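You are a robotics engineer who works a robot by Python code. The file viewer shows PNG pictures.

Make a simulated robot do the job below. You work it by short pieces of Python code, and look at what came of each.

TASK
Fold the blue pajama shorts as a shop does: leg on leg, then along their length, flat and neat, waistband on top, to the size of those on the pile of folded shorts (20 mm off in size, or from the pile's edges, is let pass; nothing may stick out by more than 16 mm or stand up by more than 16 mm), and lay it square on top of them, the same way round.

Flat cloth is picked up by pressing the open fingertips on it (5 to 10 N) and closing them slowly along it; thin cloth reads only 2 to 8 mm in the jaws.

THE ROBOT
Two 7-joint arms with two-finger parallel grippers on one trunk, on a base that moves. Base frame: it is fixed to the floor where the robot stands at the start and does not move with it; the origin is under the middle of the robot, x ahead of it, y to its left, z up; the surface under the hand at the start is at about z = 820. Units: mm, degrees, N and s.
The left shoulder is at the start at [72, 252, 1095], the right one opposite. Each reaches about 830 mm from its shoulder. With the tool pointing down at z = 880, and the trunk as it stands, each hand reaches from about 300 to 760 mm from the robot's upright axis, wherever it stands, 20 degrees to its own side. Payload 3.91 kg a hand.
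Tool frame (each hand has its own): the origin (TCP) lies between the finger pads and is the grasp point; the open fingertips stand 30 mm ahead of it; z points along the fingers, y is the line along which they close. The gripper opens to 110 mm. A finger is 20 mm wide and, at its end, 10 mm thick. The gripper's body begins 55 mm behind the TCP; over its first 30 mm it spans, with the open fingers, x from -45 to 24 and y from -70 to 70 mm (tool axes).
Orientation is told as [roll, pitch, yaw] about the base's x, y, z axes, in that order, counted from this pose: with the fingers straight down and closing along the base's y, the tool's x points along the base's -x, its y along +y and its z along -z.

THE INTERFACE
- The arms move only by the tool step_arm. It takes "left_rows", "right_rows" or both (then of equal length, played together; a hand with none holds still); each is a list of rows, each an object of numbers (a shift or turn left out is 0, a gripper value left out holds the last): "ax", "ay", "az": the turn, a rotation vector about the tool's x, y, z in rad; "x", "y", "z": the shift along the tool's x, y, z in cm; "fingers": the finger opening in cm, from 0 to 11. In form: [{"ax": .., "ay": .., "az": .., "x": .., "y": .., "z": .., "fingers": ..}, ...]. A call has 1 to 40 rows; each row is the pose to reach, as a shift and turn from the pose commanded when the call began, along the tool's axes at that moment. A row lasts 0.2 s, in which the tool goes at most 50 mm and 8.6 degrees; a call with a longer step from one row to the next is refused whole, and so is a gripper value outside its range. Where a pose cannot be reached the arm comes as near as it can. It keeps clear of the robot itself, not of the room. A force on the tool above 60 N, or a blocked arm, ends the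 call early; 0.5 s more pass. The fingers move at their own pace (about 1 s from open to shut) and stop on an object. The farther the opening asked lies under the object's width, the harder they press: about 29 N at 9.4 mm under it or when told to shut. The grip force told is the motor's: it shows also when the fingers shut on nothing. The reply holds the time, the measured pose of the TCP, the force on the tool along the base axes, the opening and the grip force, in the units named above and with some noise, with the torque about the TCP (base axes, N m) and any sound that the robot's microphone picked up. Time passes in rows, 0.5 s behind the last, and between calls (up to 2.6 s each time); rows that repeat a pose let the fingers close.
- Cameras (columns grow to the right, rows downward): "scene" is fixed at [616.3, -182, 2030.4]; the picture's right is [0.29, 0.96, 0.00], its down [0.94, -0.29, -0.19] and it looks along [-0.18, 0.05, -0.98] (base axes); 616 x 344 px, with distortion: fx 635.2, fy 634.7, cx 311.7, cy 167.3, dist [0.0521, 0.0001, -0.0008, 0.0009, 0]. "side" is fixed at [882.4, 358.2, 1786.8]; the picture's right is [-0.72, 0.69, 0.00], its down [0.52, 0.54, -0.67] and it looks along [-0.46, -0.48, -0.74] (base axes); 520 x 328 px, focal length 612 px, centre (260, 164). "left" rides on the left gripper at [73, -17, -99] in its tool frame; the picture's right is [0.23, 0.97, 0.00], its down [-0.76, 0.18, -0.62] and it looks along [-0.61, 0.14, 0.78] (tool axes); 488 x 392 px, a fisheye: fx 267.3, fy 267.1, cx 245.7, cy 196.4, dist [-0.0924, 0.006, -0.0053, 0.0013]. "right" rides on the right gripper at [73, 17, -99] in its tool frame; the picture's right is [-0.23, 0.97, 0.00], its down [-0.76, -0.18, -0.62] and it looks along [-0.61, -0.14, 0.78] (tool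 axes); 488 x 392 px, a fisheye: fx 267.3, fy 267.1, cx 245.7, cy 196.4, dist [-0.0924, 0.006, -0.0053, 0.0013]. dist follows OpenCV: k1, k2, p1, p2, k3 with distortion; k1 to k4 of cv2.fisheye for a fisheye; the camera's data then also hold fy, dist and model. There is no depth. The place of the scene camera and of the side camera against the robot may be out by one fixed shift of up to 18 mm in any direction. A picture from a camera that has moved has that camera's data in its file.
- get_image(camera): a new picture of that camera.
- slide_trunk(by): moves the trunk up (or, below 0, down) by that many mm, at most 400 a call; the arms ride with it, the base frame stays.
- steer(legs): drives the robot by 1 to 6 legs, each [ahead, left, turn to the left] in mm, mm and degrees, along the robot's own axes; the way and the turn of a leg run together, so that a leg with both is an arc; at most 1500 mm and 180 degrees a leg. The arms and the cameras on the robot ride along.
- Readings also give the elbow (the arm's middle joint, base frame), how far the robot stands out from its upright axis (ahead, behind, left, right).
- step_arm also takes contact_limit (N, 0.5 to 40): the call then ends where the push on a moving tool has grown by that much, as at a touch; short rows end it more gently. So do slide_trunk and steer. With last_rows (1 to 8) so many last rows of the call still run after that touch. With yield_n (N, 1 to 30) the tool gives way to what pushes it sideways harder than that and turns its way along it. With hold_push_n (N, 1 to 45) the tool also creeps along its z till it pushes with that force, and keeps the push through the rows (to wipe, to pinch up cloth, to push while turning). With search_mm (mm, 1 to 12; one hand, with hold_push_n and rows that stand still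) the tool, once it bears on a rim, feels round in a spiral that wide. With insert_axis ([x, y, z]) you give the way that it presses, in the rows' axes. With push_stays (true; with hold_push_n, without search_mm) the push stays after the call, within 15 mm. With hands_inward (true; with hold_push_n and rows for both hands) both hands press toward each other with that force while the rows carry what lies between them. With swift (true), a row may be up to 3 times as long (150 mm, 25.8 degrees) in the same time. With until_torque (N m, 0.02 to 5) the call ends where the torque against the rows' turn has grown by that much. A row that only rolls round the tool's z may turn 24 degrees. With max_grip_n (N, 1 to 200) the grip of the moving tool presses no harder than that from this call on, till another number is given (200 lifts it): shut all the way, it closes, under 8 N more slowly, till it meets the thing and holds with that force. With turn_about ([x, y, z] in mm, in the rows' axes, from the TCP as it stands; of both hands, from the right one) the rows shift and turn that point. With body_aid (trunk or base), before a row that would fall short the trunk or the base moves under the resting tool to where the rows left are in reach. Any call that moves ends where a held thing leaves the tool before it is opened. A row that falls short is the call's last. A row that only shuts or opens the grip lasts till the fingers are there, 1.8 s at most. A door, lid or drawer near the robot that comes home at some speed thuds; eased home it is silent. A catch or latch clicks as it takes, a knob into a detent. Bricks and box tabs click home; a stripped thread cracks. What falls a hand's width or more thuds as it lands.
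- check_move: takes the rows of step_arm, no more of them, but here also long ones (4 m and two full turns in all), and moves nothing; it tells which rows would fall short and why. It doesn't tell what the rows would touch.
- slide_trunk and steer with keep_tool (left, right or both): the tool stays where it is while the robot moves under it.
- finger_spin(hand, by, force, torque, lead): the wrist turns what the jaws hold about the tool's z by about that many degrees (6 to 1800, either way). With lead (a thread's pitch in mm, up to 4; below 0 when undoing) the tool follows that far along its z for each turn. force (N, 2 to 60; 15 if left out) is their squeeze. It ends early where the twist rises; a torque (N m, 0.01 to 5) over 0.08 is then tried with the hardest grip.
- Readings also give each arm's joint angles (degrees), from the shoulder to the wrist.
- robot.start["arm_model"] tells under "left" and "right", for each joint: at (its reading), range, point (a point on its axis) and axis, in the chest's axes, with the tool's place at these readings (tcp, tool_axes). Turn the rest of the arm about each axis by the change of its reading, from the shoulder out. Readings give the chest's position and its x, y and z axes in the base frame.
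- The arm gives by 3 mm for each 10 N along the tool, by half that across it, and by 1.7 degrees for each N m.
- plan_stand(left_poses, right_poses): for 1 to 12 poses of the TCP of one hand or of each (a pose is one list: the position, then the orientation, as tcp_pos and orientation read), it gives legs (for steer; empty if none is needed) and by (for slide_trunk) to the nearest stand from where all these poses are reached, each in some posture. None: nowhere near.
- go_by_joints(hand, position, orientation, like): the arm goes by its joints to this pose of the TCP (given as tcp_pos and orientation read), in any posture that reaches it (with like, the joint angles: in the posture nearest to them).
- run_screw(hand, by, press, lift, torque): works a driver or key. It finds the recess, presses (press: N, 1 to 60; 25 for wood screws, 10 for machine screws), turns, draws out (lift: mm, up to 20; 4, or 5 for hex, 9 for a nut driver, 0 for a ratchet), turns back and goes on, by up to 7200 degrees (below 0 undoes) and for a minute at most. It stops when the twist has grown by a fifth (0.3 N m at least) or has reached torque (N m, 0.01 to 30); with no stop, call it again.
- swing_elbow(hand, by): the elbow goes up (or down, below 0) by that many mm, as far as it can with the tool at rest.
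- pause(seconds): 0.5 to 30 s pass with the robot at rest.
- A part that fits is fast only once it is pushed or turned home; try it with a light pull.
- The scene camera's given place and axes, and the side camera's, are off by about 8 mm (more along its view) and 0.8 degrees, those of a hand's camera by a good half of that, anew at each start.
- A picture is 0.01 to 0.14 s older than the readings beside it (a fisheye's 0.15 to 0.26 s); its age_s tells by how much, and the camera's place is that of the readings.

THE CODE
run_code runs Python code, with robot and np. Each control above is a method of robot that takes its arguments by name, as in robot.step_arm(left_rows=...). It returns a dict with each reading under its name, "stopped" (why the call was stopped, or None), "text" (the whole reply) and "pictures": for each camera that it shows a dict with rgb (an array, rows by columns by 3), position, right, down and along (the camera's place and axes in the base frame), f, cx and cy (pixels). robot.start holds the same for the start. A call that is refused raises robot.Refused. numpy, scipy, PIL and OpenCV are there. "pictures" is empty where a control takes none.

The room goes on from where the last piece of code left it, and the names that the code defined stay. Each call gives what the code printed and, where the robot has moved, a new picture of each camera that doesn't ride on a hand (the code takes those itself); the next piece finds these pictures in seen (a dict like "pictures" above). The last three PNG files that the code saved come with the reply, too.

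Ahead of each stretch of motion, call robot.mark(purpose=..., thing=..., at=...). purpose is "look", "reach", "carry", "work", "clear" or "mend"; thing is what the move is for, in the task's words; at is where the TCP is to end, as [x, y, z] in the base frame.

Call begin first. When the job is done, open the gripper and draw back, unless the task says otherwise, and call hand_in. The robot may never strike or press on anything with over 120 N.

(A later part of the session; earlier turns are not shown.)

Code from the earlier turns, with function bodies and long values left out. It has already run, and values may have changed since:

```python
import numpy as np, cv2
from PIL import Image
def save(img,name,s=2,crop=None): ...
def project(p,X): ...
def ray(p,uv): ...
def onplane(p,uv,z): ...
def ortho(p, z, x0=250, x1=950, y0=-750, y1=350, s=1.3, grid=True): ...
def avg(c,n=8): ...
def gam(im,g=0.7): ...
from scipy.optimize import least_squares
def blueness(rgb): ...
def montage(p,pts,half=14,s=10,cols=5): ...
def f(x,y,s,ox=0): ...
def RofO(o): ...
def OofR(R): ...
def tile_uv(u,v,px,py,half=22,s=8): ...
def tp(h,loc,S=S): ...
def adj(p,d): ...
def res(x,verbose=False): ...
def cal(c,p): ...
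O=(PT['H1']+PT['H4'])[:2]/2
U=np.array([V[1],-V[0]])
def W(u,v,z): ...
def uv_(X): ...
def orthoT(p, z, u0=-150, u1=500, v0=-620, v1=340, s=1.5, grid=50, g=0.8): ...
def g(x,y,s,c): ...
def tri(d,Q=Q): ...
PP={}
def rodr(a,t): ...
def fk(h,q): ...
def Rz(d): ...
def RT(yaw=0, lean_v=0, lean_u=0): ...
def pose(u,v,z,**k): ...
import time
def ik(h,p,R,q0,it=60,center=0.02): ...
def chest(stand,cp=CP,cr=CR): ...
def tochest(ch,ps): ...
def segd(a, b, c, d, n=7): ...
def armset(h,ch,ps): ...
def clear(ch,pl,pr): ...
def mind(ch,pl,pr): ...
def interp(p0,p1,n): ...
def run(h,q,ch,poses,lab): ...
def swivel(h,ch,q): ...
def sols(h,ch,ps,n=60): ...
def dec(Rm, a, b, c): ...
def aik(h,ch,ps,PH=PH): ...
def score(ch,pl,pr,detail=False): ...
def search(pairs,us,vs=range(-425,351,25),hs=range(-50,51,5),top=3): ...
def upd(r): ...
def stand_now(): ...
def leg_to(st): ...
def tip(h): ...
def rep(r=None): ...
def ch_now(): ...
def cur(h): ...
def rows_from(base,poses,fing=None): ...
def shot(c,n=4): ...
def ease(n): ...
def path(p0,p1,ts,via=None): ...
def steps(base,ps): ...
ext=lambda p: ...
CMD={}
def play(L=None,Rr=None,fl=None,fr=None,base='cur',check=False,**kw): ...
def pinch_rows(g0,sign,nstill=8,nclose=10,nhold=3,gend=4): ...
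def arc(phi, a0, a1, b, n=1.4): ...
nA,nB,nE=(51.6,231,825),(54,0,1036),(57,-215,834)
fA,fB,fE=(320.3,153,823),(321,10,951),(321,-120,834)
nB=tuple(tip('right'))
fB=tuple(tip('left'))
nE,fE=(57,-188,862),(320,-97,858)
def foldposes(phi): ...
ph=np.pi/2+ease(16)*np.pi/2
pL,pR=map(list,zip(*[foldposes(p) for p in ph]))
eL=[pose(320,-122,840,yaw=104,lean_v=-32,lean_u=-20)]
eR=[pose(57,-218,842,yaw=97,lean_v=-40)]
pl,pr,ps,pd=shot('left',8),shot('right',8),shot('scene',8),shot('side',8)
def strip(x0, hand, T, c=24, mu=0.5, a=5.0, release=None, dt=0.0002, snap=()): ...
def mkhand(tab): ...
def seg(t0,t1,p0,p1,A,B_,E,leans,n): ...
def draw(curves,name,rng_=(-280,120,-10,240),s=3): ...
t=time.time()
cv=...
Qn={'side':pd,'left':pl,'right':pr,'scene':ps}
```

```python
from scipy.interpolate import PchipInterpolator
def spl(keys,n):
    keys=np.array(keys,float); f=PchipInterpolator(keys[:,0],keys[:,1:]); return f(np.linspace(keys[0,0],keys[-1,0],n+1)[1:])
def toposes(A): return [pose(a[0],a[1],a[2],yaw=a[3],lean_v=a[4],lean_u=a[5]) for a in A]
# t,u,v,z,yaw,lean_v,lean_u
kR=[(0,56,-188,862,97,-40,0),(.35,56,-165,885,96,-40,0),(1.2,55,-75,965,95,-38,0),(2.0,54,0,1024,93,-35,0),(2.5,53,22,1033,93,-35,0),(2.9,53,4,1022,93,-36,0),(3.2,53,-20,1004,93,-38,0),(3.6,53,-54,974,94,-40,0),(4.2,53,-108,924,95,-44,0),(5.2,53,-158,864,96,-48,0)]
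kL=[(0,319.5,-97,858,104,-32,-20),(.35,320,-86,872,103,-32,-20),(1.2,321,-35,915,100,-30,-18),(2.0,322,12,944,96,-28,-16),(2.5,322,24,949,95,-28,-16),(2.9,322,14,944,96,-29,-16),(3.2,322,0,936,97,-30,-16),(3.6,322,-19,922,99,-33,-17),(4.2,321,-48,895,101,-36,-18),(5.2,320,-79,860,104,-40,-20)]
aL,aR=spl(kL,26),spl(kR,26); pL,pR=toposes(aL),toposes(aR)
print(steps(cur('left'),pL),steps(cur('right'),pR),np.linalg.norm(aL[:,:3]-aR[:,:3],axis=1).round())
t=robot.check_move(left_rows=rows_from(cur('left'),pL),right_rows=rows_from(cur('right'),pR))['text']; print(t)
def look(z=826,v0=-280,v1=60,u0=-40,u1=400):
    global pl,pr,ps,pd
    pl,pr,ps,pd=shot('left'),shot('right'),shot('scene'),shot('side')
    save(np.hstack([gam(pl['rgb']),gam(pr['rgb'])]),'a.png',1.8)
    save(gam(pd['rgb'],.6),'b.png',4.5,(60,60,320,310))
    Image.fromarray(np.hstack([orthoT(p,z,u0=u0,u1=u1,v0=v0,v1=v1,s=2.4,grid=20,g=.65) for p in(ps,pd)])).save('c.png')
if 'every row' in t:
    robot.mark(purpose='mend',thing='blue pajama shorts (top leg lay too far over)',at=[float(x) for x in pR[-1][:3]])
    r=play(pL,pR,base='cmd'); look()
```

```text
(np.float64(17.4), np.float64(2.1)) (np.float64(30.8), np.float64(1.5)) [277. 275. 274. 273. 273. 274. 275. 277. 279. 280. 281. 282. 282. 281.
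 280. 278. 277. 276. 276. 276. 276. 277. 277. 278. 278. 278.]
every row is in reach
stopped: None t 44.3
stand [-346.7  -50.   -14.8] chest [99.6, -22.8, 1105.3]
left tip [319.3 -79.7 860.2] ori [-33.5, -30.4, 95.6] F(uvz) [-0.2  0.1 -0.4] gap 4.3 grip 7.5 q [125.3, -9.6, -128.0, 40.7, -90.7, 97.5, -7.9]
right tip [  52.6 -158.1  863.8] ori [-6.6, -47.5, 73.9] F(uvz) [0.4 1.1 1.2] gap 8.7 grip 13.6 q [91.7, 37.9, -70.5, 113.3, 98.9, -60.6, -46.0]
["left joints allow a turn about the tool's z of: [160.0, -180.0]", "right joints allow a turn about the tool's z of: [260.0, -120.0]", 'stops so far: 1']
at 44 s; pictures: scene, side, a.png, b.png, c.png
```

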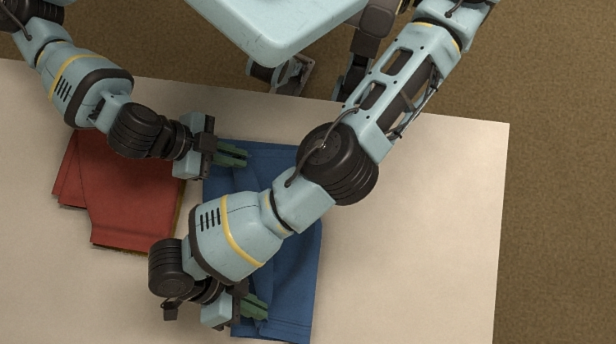

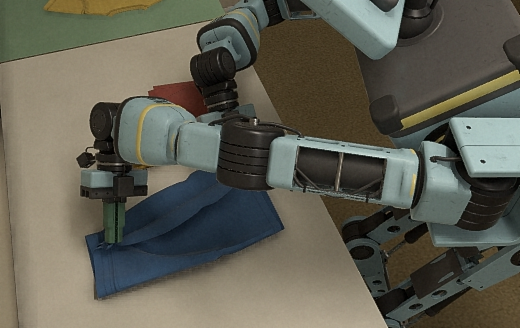

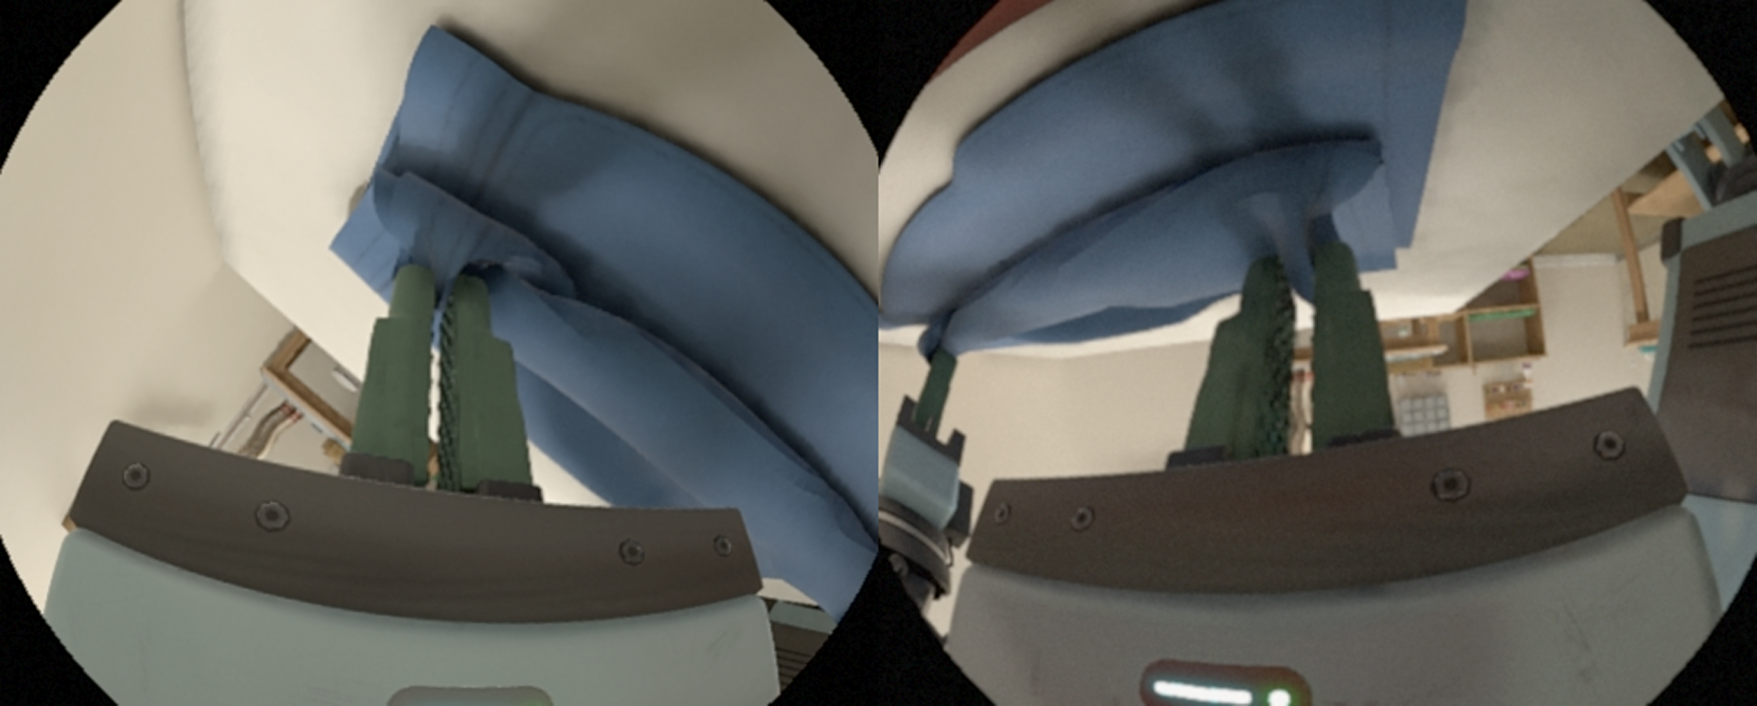

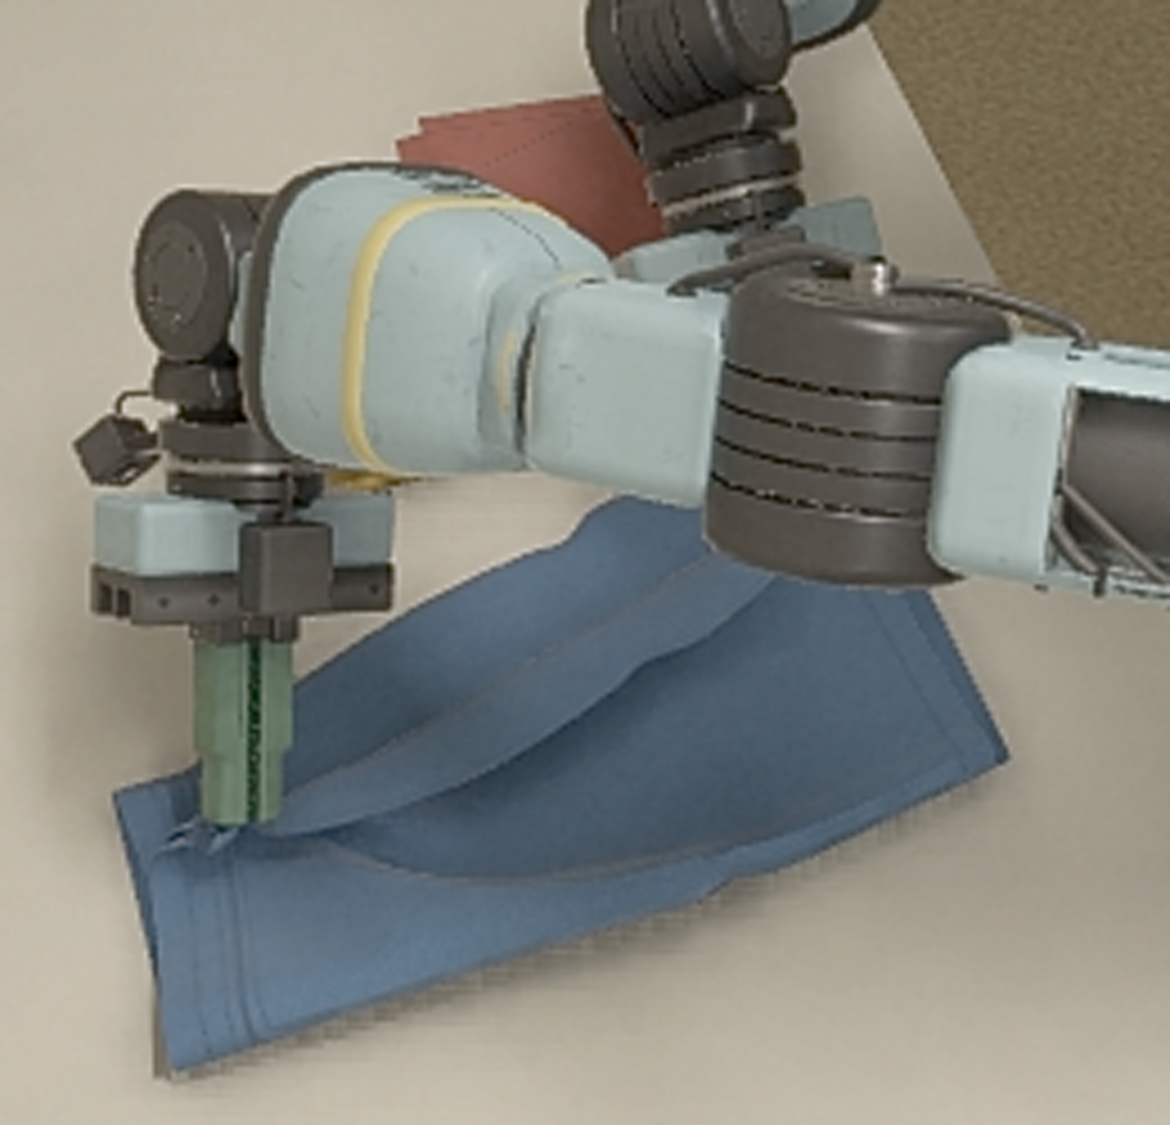

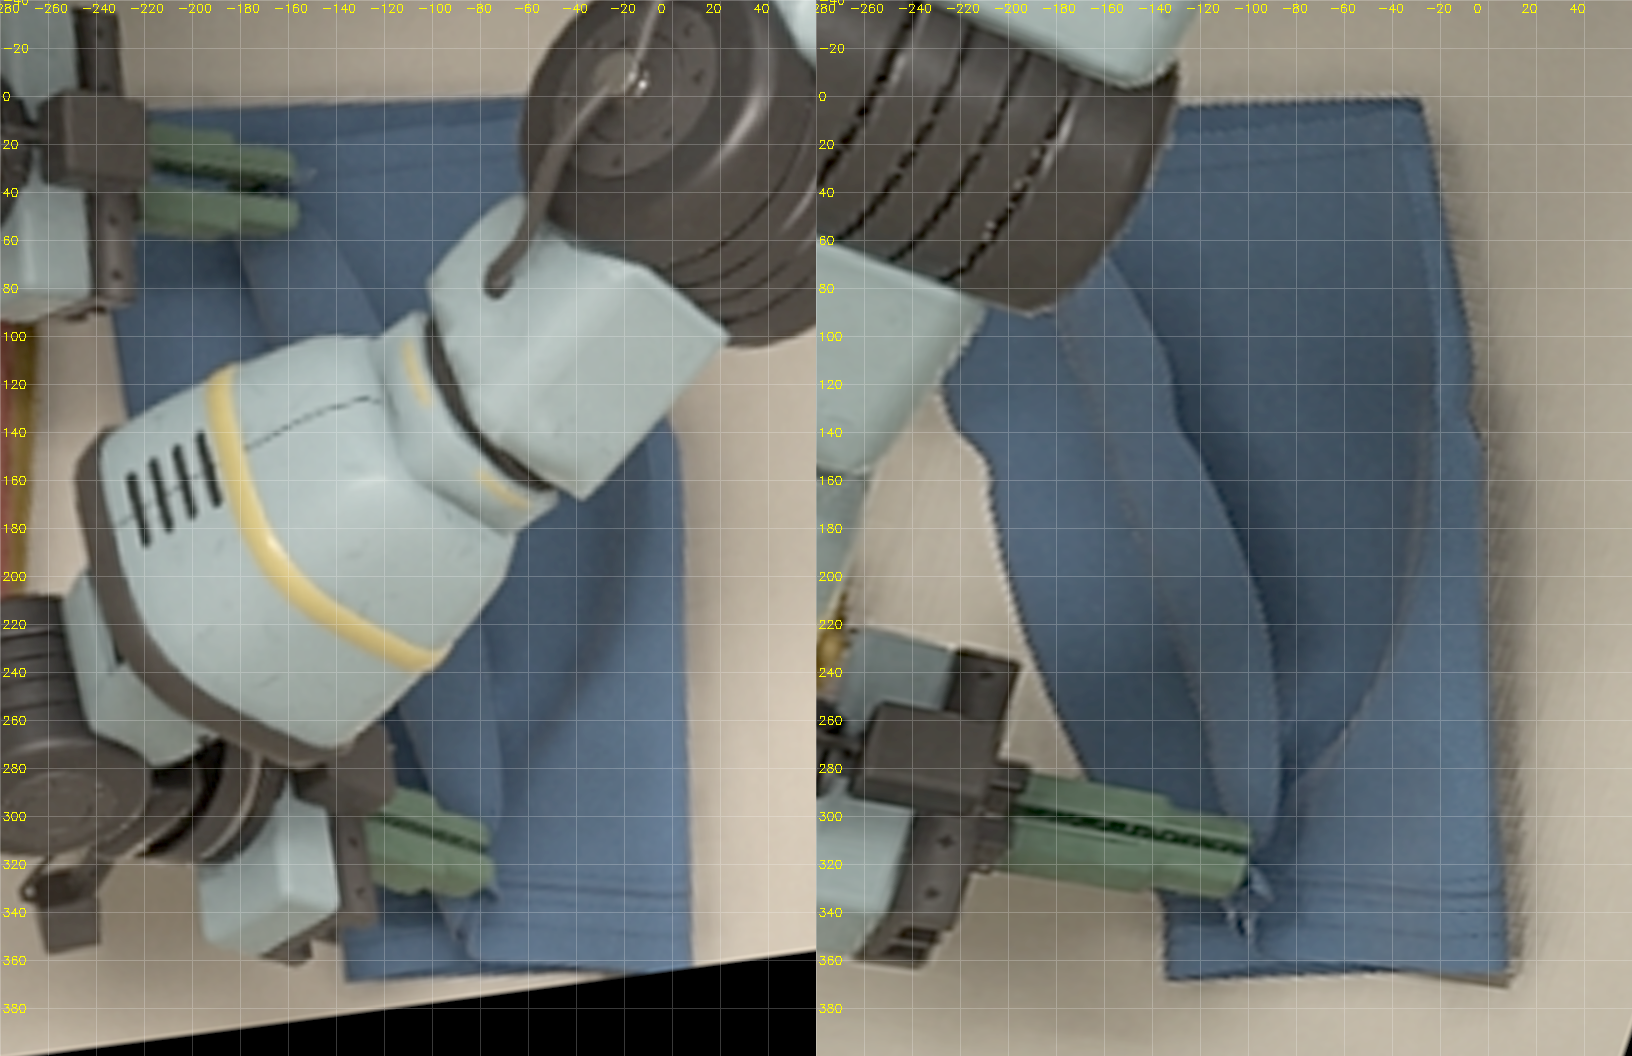

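```python
kR=[(0,52.6,-158,864,96,-48,0),(.4,52,-160,867,96,-48,0),(.8,51,-172,880,96,-48,0),(1.2,50,-200,896,96,-45,0),(2.0,52,-245,925,95,-30,0)]
kL=[(0,319.3,-79.7,860,104,-40,-20),(.4,319.5,-81,863,104,-40,-20),(.8,321,-91,875,104,-39,-20),(1.2,318,-113,890,103,-33,-20),(2.0,295,-140,925,98,-18,-18)]
aL,aR=spl(kL,10),spl(kR,10); pL,pR=toposes(aL),toposes(aR)
fg=[18,28,36,42,42,42,42,42,42,42]
print(steps(cur('left'),pL),steps(cur('right'),pR))
t=robot.check_move(left_rows=rows_from(CMD['left'],pL),right_rows=rows_from(CMD['right'],pR))['text']; print(t)
if 'every row' in t:
    robot.mark(purpose='clear',thing='blue pajama shorts (let go of the top leg)',at=[float(x) for x in pR[-1][:3]])
    r=play(pL,pR,fg,fg,base='cmd'); look()
```

```text
(np.float64(13.5), np.float64(4.6)) (np.float64(16.9), np.float64(4.9))
every row is in reach
stopped: None t 46.8
stand [-346.8  -49.9  -14.9] chest [99.4, -22.7, 1105.4]
left tip [ 294.5 -140.2  925.8] ori [-21.1, -14.3, 78.6] F(uvz) [-0.3  0.1 -0.1] gap 42.0 grip 0.1 q [136.6, 0.0, -115.5, 60.3, -85.4, 88.5, -8.3]
right tip [  51.2 -245.1  924.9] ori [-2.8, -29.9, 70.8] F(uvz) [0.2 0.6 0.9] gap 42.0 grip 0.1 q [106.3, 43.2, -69.5, 114.9, 102.5, -79.3, -39.7]
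["left joints allow a turn about the tool's z of: [160.0, -180.0]", "right joints allow a turn about the tool's z of: [250.0, -130.0]", 'stops so far: 1']
at 47 s; pictures: scene, side, a.png, b.png, c.png
```

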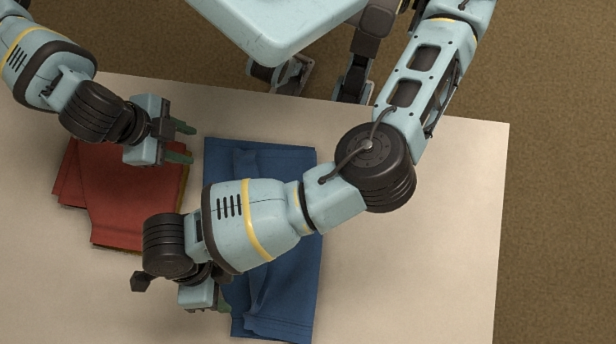

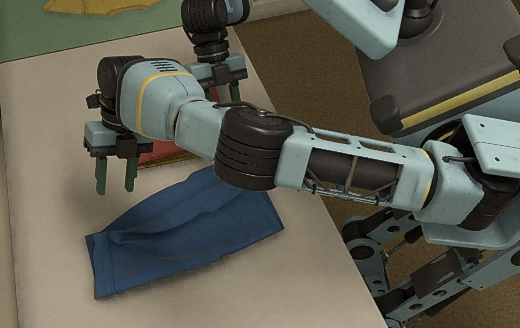

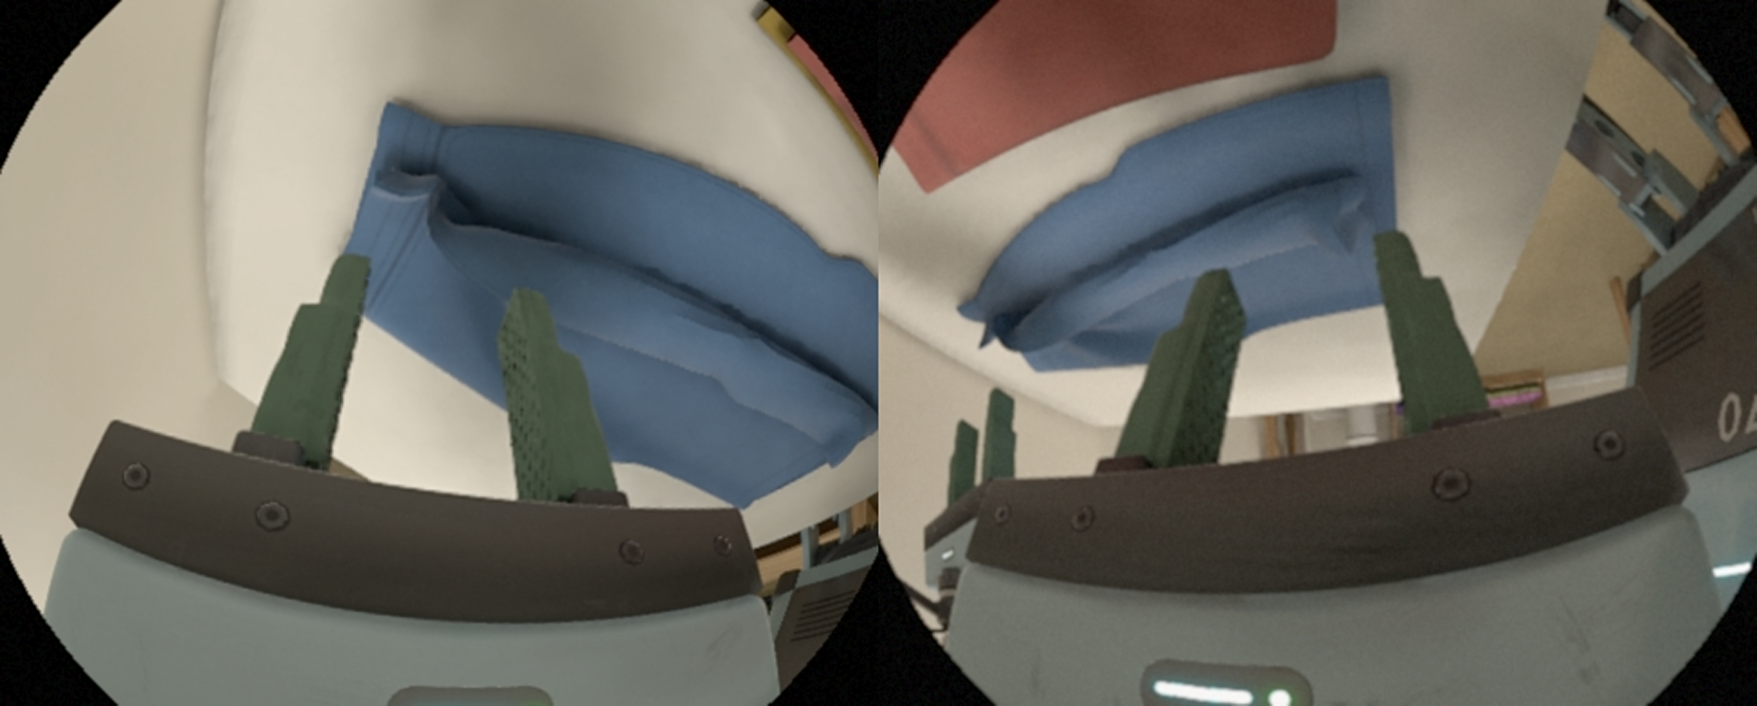

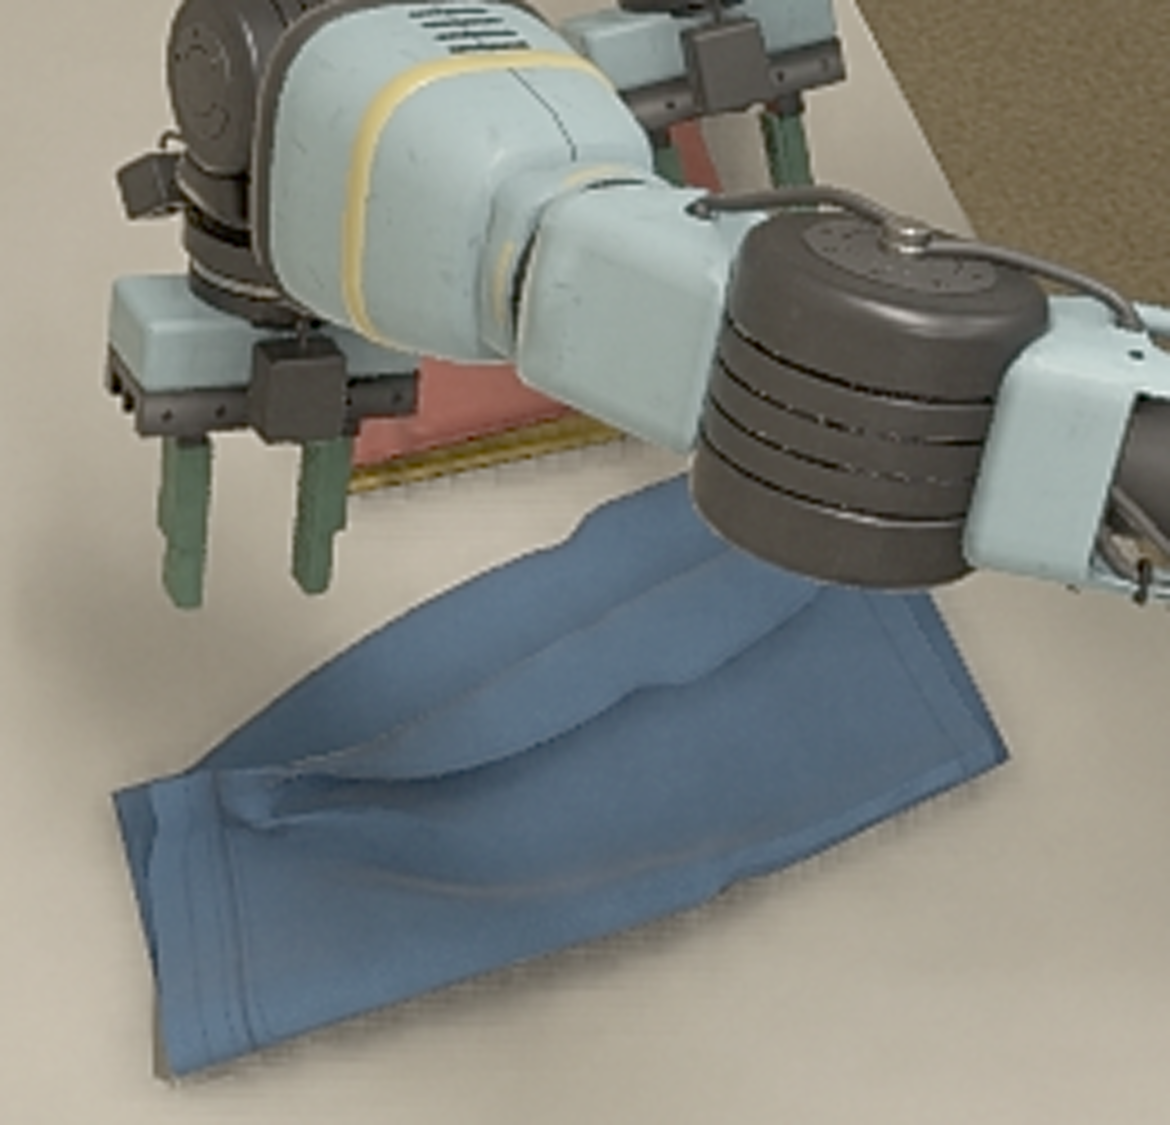

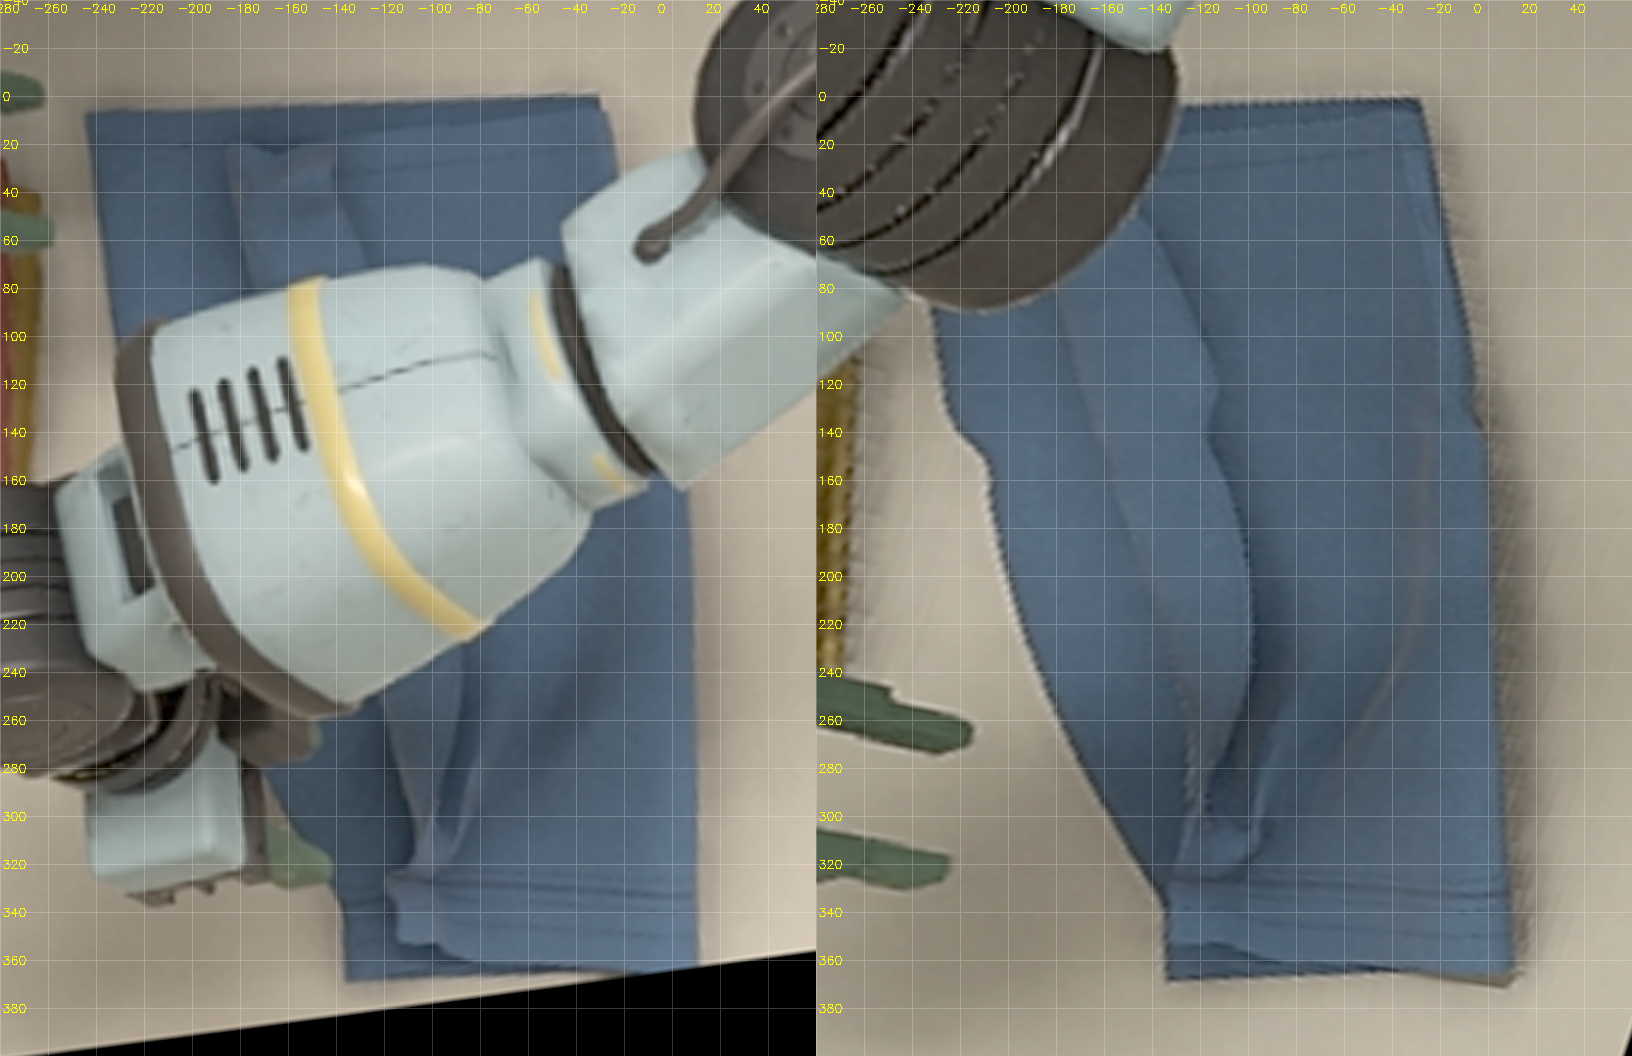

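```python
pl,pr,ps,pd=shot('left',8),shot('right',8),shot('scene',8),shot('side',8)
save(gam(pl['rgb'],0.6),'a.png',5,(180,40,488,300))
save(gam(pr['rgb'],0.6),'b.png',5.5,(30,30,310,220))
save(gam(pd['rgb'],0.6),'c.png',7,(70,160,300,310))
```

```text
at 47 s; pictures: a.png, b.png, c.png
```

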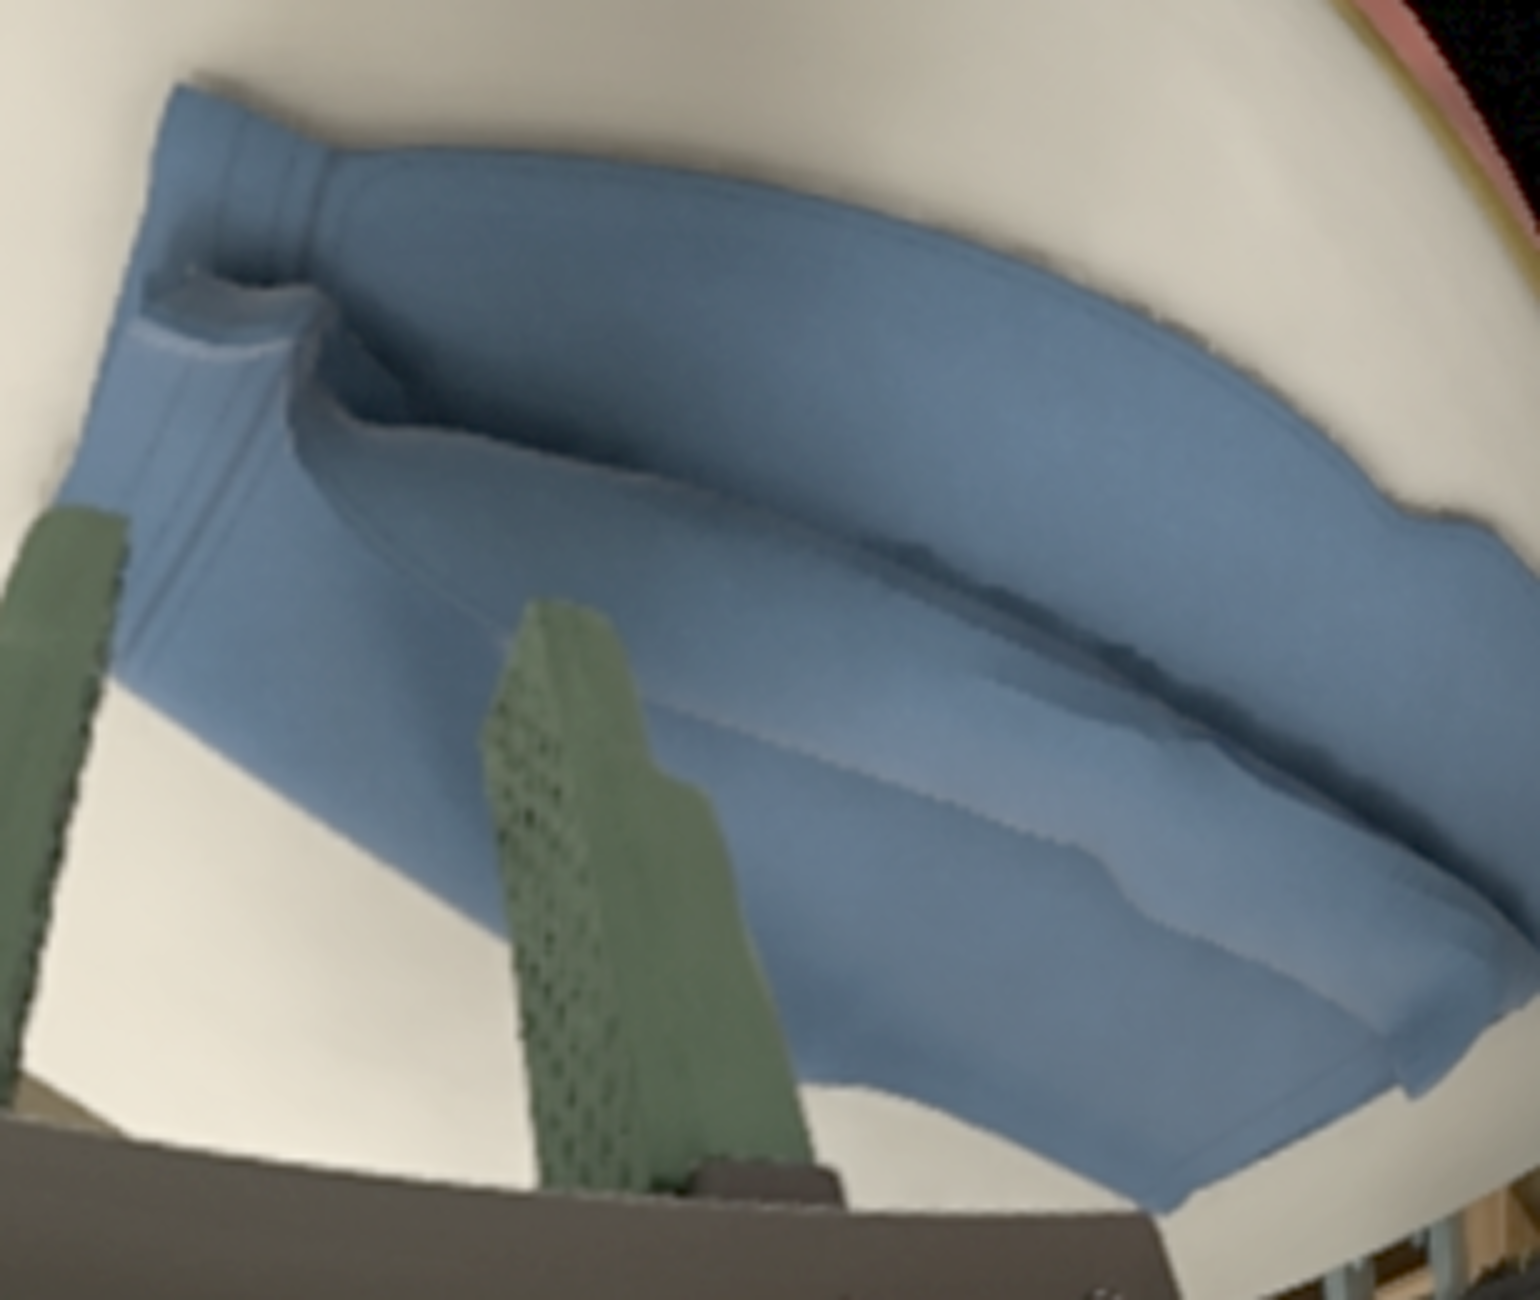

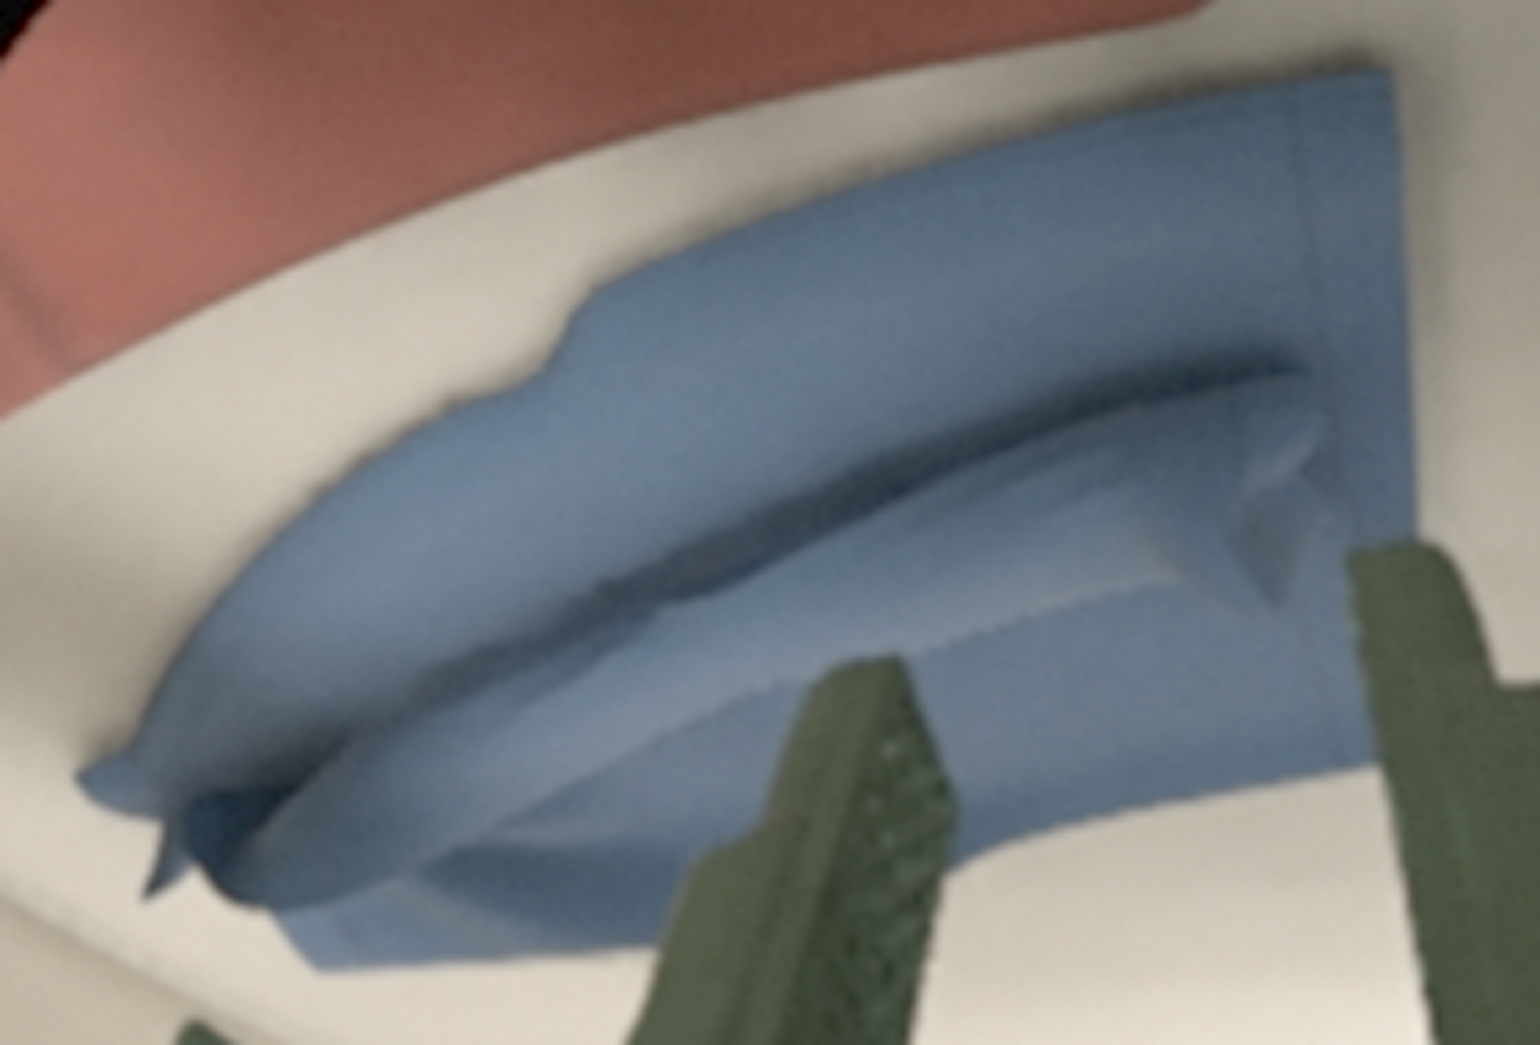

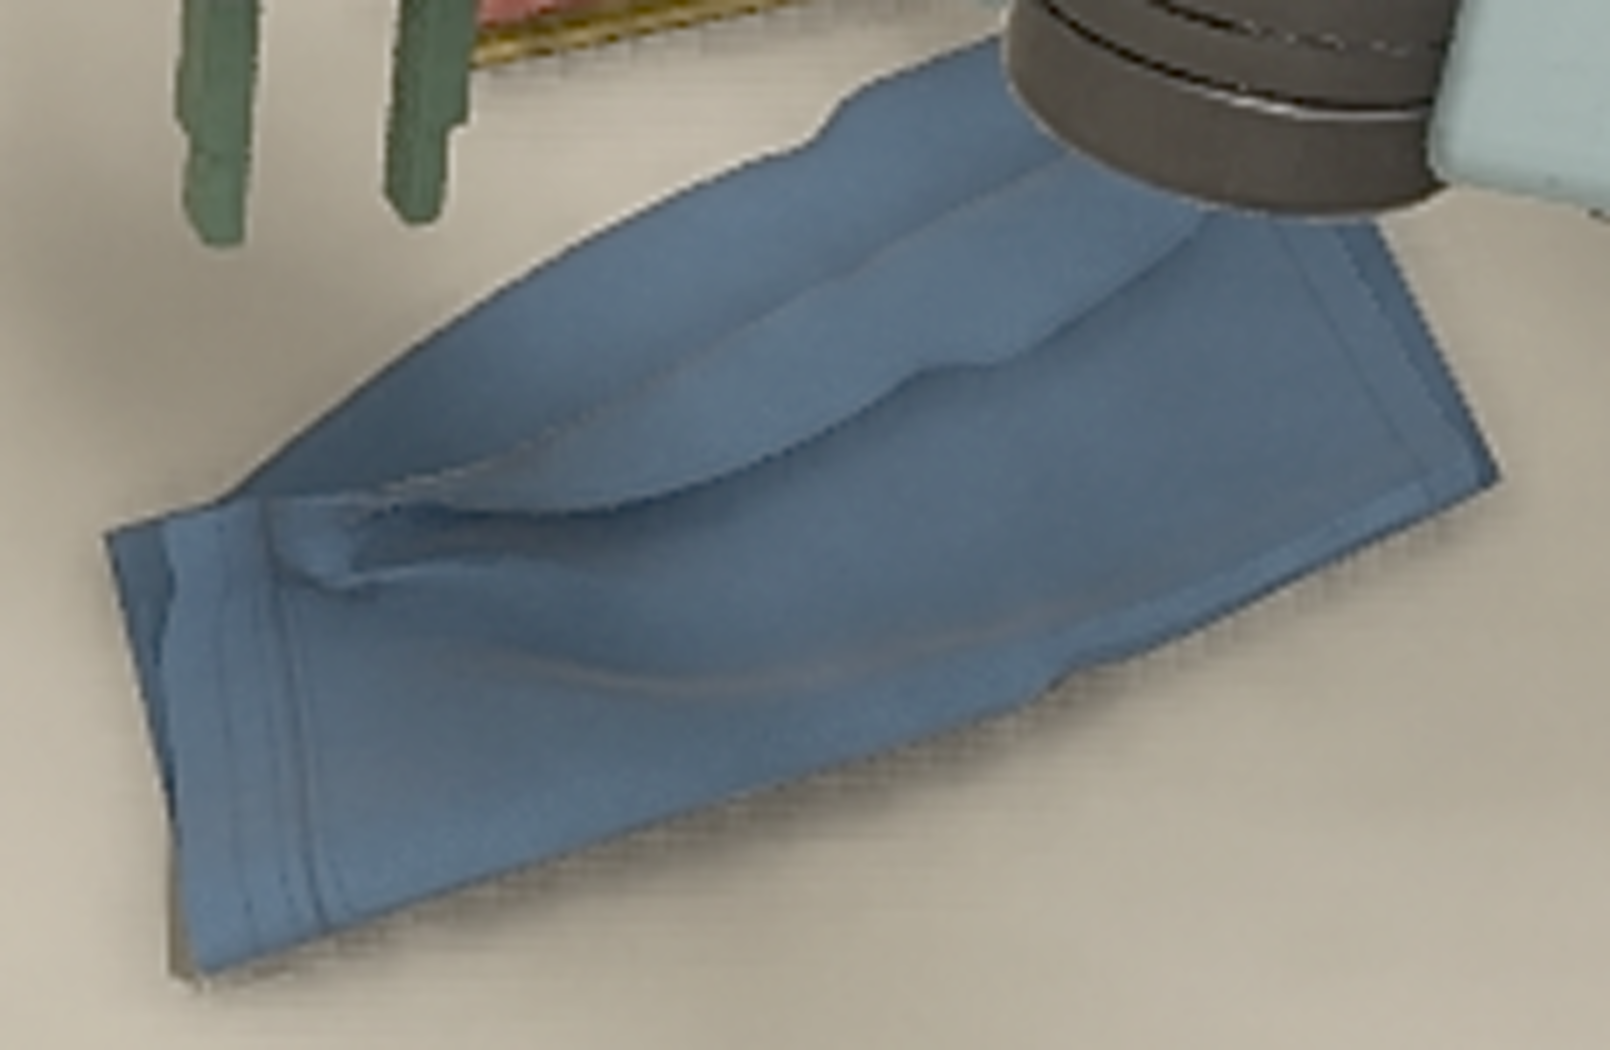

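```python
def refit(p,corr,sp=3.,sr=.4):
    f=lambda d:np.r_[np.concatenate([(project(adj(p,d),X)-uv)/1.0 for X,uv in corr]),d[:3]/sp,d[3:]/sr]
    s=least_squares(f,np.zeros(6)); print('refit',s.x.round(1),s.fun[:-6].round(1)); return adj(p,s.x)
gl_=lambda x,y:g(x,y,5,(180,40)); gr_=lambda x,y:g(x,y,5.5,(30,30)); gd_=lambda x,y:g(x,y,7,(70,160))
H1=W(6,-244,826); N1=W(151,-212,825); W1=W(368,-135,830); H2=W(0,-30,824)
Qn={'side':pd,'scene':ps}
Qn['left']=refit(pl,[(N1,gl_(1400,515)),(W1,gl_(178,85)),(H2,gl_(1168,1215))])
Qn['right']=refit(pr,[(H1,gr_(1392,68)),(N1,gr_(540,372)),(W1,gr_(75,775)),(W(*PP['red_waistL']),((930-878.4)/1.8,192/1.8))])
for nm,d in {'foldcorner':dict(side=gd_(203,975),right=gr_(315,970)),'notch concave':dict(side=gd_(922,370),left=gl_(1088,848)),'notch convex':dict(side=gd_(1000,361),left=gl_(1140,912)),
 'hemcorner':dict(left=gl_(1415,1098),right=gr_(1280,608),scene=project(ps,W(22,-138,826))),
 'waistcorner':dict(left=gl_(130,325),right=gr_(143,902),side=gd_(165,518)),
 'crease hem':dict(right=gr_(1310,370),scene=project(ps,W(20,-185,826)))}.items():
    X,e=tri(d,Qn); print(nm,uv_(X).round(1),e.round(1))
# edge curve: side-camera points matched against the hand cameras' edge curves
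def curvematch(cs,pts,c2,curve):
    curve=np.array(curve,float); out=[]
    cc=np.vstack([np.linspace(a,b,30) for a,b in zip(curve,curve[1:])])
    for p_ in pts:
        zs=np.arange(818,880,.5); X=np.array([onplane(Qn[cs],[p_],z)[0] for z in zs]); uv=project(Qn[c2],X)
        dd=np.linalg.norm(uv[:,None]-cc[None],axis=2).min(1); out.append(np.r_[uv_(X[dd.argmin()]),dd.min()])
    return np.round(out,1)
se=[gd_(*a) for a in[(450,508),(560,514),(660,493),(760,460),(850,415),(1060,328),(1130,280),(1195,222)]]
print(curvematch('side',se,'left',[gl_(*a) for a in[(290,400),(310,480),(380,560),(500,640),(650,700),(850,775),(1088,848),(1140,912),(1270,965),(1395,1040)]]))
print(curvematch('side',se,'right',[gr_(*a) for a in[(200,870),(260,905),(380,885),(520,810),(660,735),(780,680),(910,660),(1050,608),(1175,578)]]))
```

```text
refit [ 1.2  2.4 -2.6 -0.6 -0.8  1. ] [ 0.4 -0.3 -0.6  1.4  0.7 -1.7]
refit [-3.2  5.5 -2.2  0.9 -0.3  0.3] [-0.  -0.2 -0.5  1.6  0.2  2.5  1.4 -3. ]
foldcorner [367.6  10.2 833.2] [-3.1 -1.6  4.2 -1.2]
notch concave [ 143.8 -111.2  832.7] [-0.2  0.2  0.2  0.1]
notch convex [ 121.4 -107.7  832.9] [ 0.1 -0.1 -0.1 -0.1]
hemcorner [  30.8 -137.2  849.7] [-0.8 -0.4  1.6  0.4 -1.4  2. ]
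waistcorner [ 349.4 -107.1  859.1] [ 0.4 -0.9  1.   1.5 -0.1  0.4]
crease hem [  22.  -184.1  832.1] [ 0.2  0.  -0.1  0.4]
[[ 2.771e+02 -8.790e+01  8.580e+02  4.000e-01]
 [ 2.497e+02 -8.370e+01  8.485e+02  5.000e-01]
 [ 2.225e+02 -8.670e+01  8.420e+02  5.000e-01]
 [ 1.939e+02 -9.220e+01  8.375e+02  2.000e-01]
 [ 1.664e+02 -1.018e+02  8.340e+02  6.000e-01]
 [ 1.024e+02 -1.140e+02  8.320e+02  2.000e-01]
 [ 7.890e+01 -1.231e+02  8.335e+02  4.000e-01]
 [ 5.610e+01 -1.336e+02  8.385e+02  3.000e-01]]
[[ 2.771e+02 -8.980e+01  8.555e+02  1.000e-01]
 [ 2.496e+02 -8.480e+01  8.470e+02  4.000e-01]
 [ 2.224e+02 -8.780e+01  8.405e+02  1.000e-01]
 [ 1.937e+02 -9.370e+01  8.355e+02  0.000e+00]
 [ 1.663e+02 -1.026e+02  8.330e+02  2.000e-01]
 [ 1.025e+02 -1.136e+02  8.325e+02  2.000e-01]
 [ 7.890e+01 -1.231e+02  8.335e+02  2.000e-01]
 [ 5.600e+01 -1.340e+02  8.380e+02  4.000e-01]]
at 47 s; pictures: none, as the robot has not moved
```

```python
tl,tr=tip('left'),tip('right')
# t,u,v,z,yaw,lean_v,lean_u
kR=[(0,*tr,95,-30,0),(.9,45,-175,912,95,-8,0),(1.7,41,-112,872,95,10,0),(2.3,40,-104,839,95,15,0),(2.7,40,-120,836,95,15,0),(3.4,40,-150,837,95,15,0),(4.0,39,-176,846,95,13,0),(4.6,38,-202,849,95,10,0),(5.2,37,-228,850,95,5,0),(6.0,45,-240,905,93,0,0)]
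kL=[(0,*tl,98,-18,-18),(.9,280,-100,915,100,0,-10),(1.7,268,-56,878,102,15,-5),(2.3,266,-52,847,104,20,-3),(2.7,266,-68,842,104,20,-3),(3.4,268,-96,843,104,20,-3),(4.0,270,-121,851,104,18,-3),(4.6,272,-146,854,104,14,-3),(5.2,273,-170,855,104,10,-5),(6.0,255,-160,915,100,5,-5)]
aL,aR=spl(kL,30),spl(kR,30); pL,pR=toposes(aL),toposes(aR)
fg=[30,20,10]+[0]*27
print(steps(cur('left'),pL),steps(cur('right'),pR))
t=robot.check_move(left_rows=rows_from(CMD['left'],pL,fg),right_rows=rows_from(CMD['right'],pR,fg))['text']; print(t)
if 'every row' in t:
    robot.mark(purpose='mend',thing='blue pajama shorts (brush the rolled edge open)',at=[float(x) for x in pR[-5][:3]])
    r=play(pL,pR,fg,fg,base='cmd'); look()
```

```text
(np.float64(24.1), np.float64(4.5)) (np.float64(23.9), np.float64(5.2))
every row is in reach
stopped: None t 53.3
stand [-346.8  -49.9  -14.8] chest [99.5, -22.8, 1104.8]
left tip [ 254.5 -160.1  915.1] ori [-4.0, 5.7, 75.0] F(uvz) [ 0.1 -0.   0.2] gap 0.0 grip 22.8 q [133.6, 14.0, -105.0, 73.6, -77.3, 76.6, -7.8]
right tip [  44.6 -240.3  904.8] ori [0.0, 0.1, 68.3] F(uvz) [ 0.   0.  -0.1] gap 0.0 grip 20.9 q [121.8, 28.6, -86.4, 115.1, 93.2, -93.5, -21.3]
["left joints allow a turn about the tool's z of: [160.0, -190.0]", "right joints allow a turn about the tool's z of: [190.0, -150.0]", 'stops so far: 1']
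at 53 s; pictures: scene, side, a.png, b.png, c.png
```

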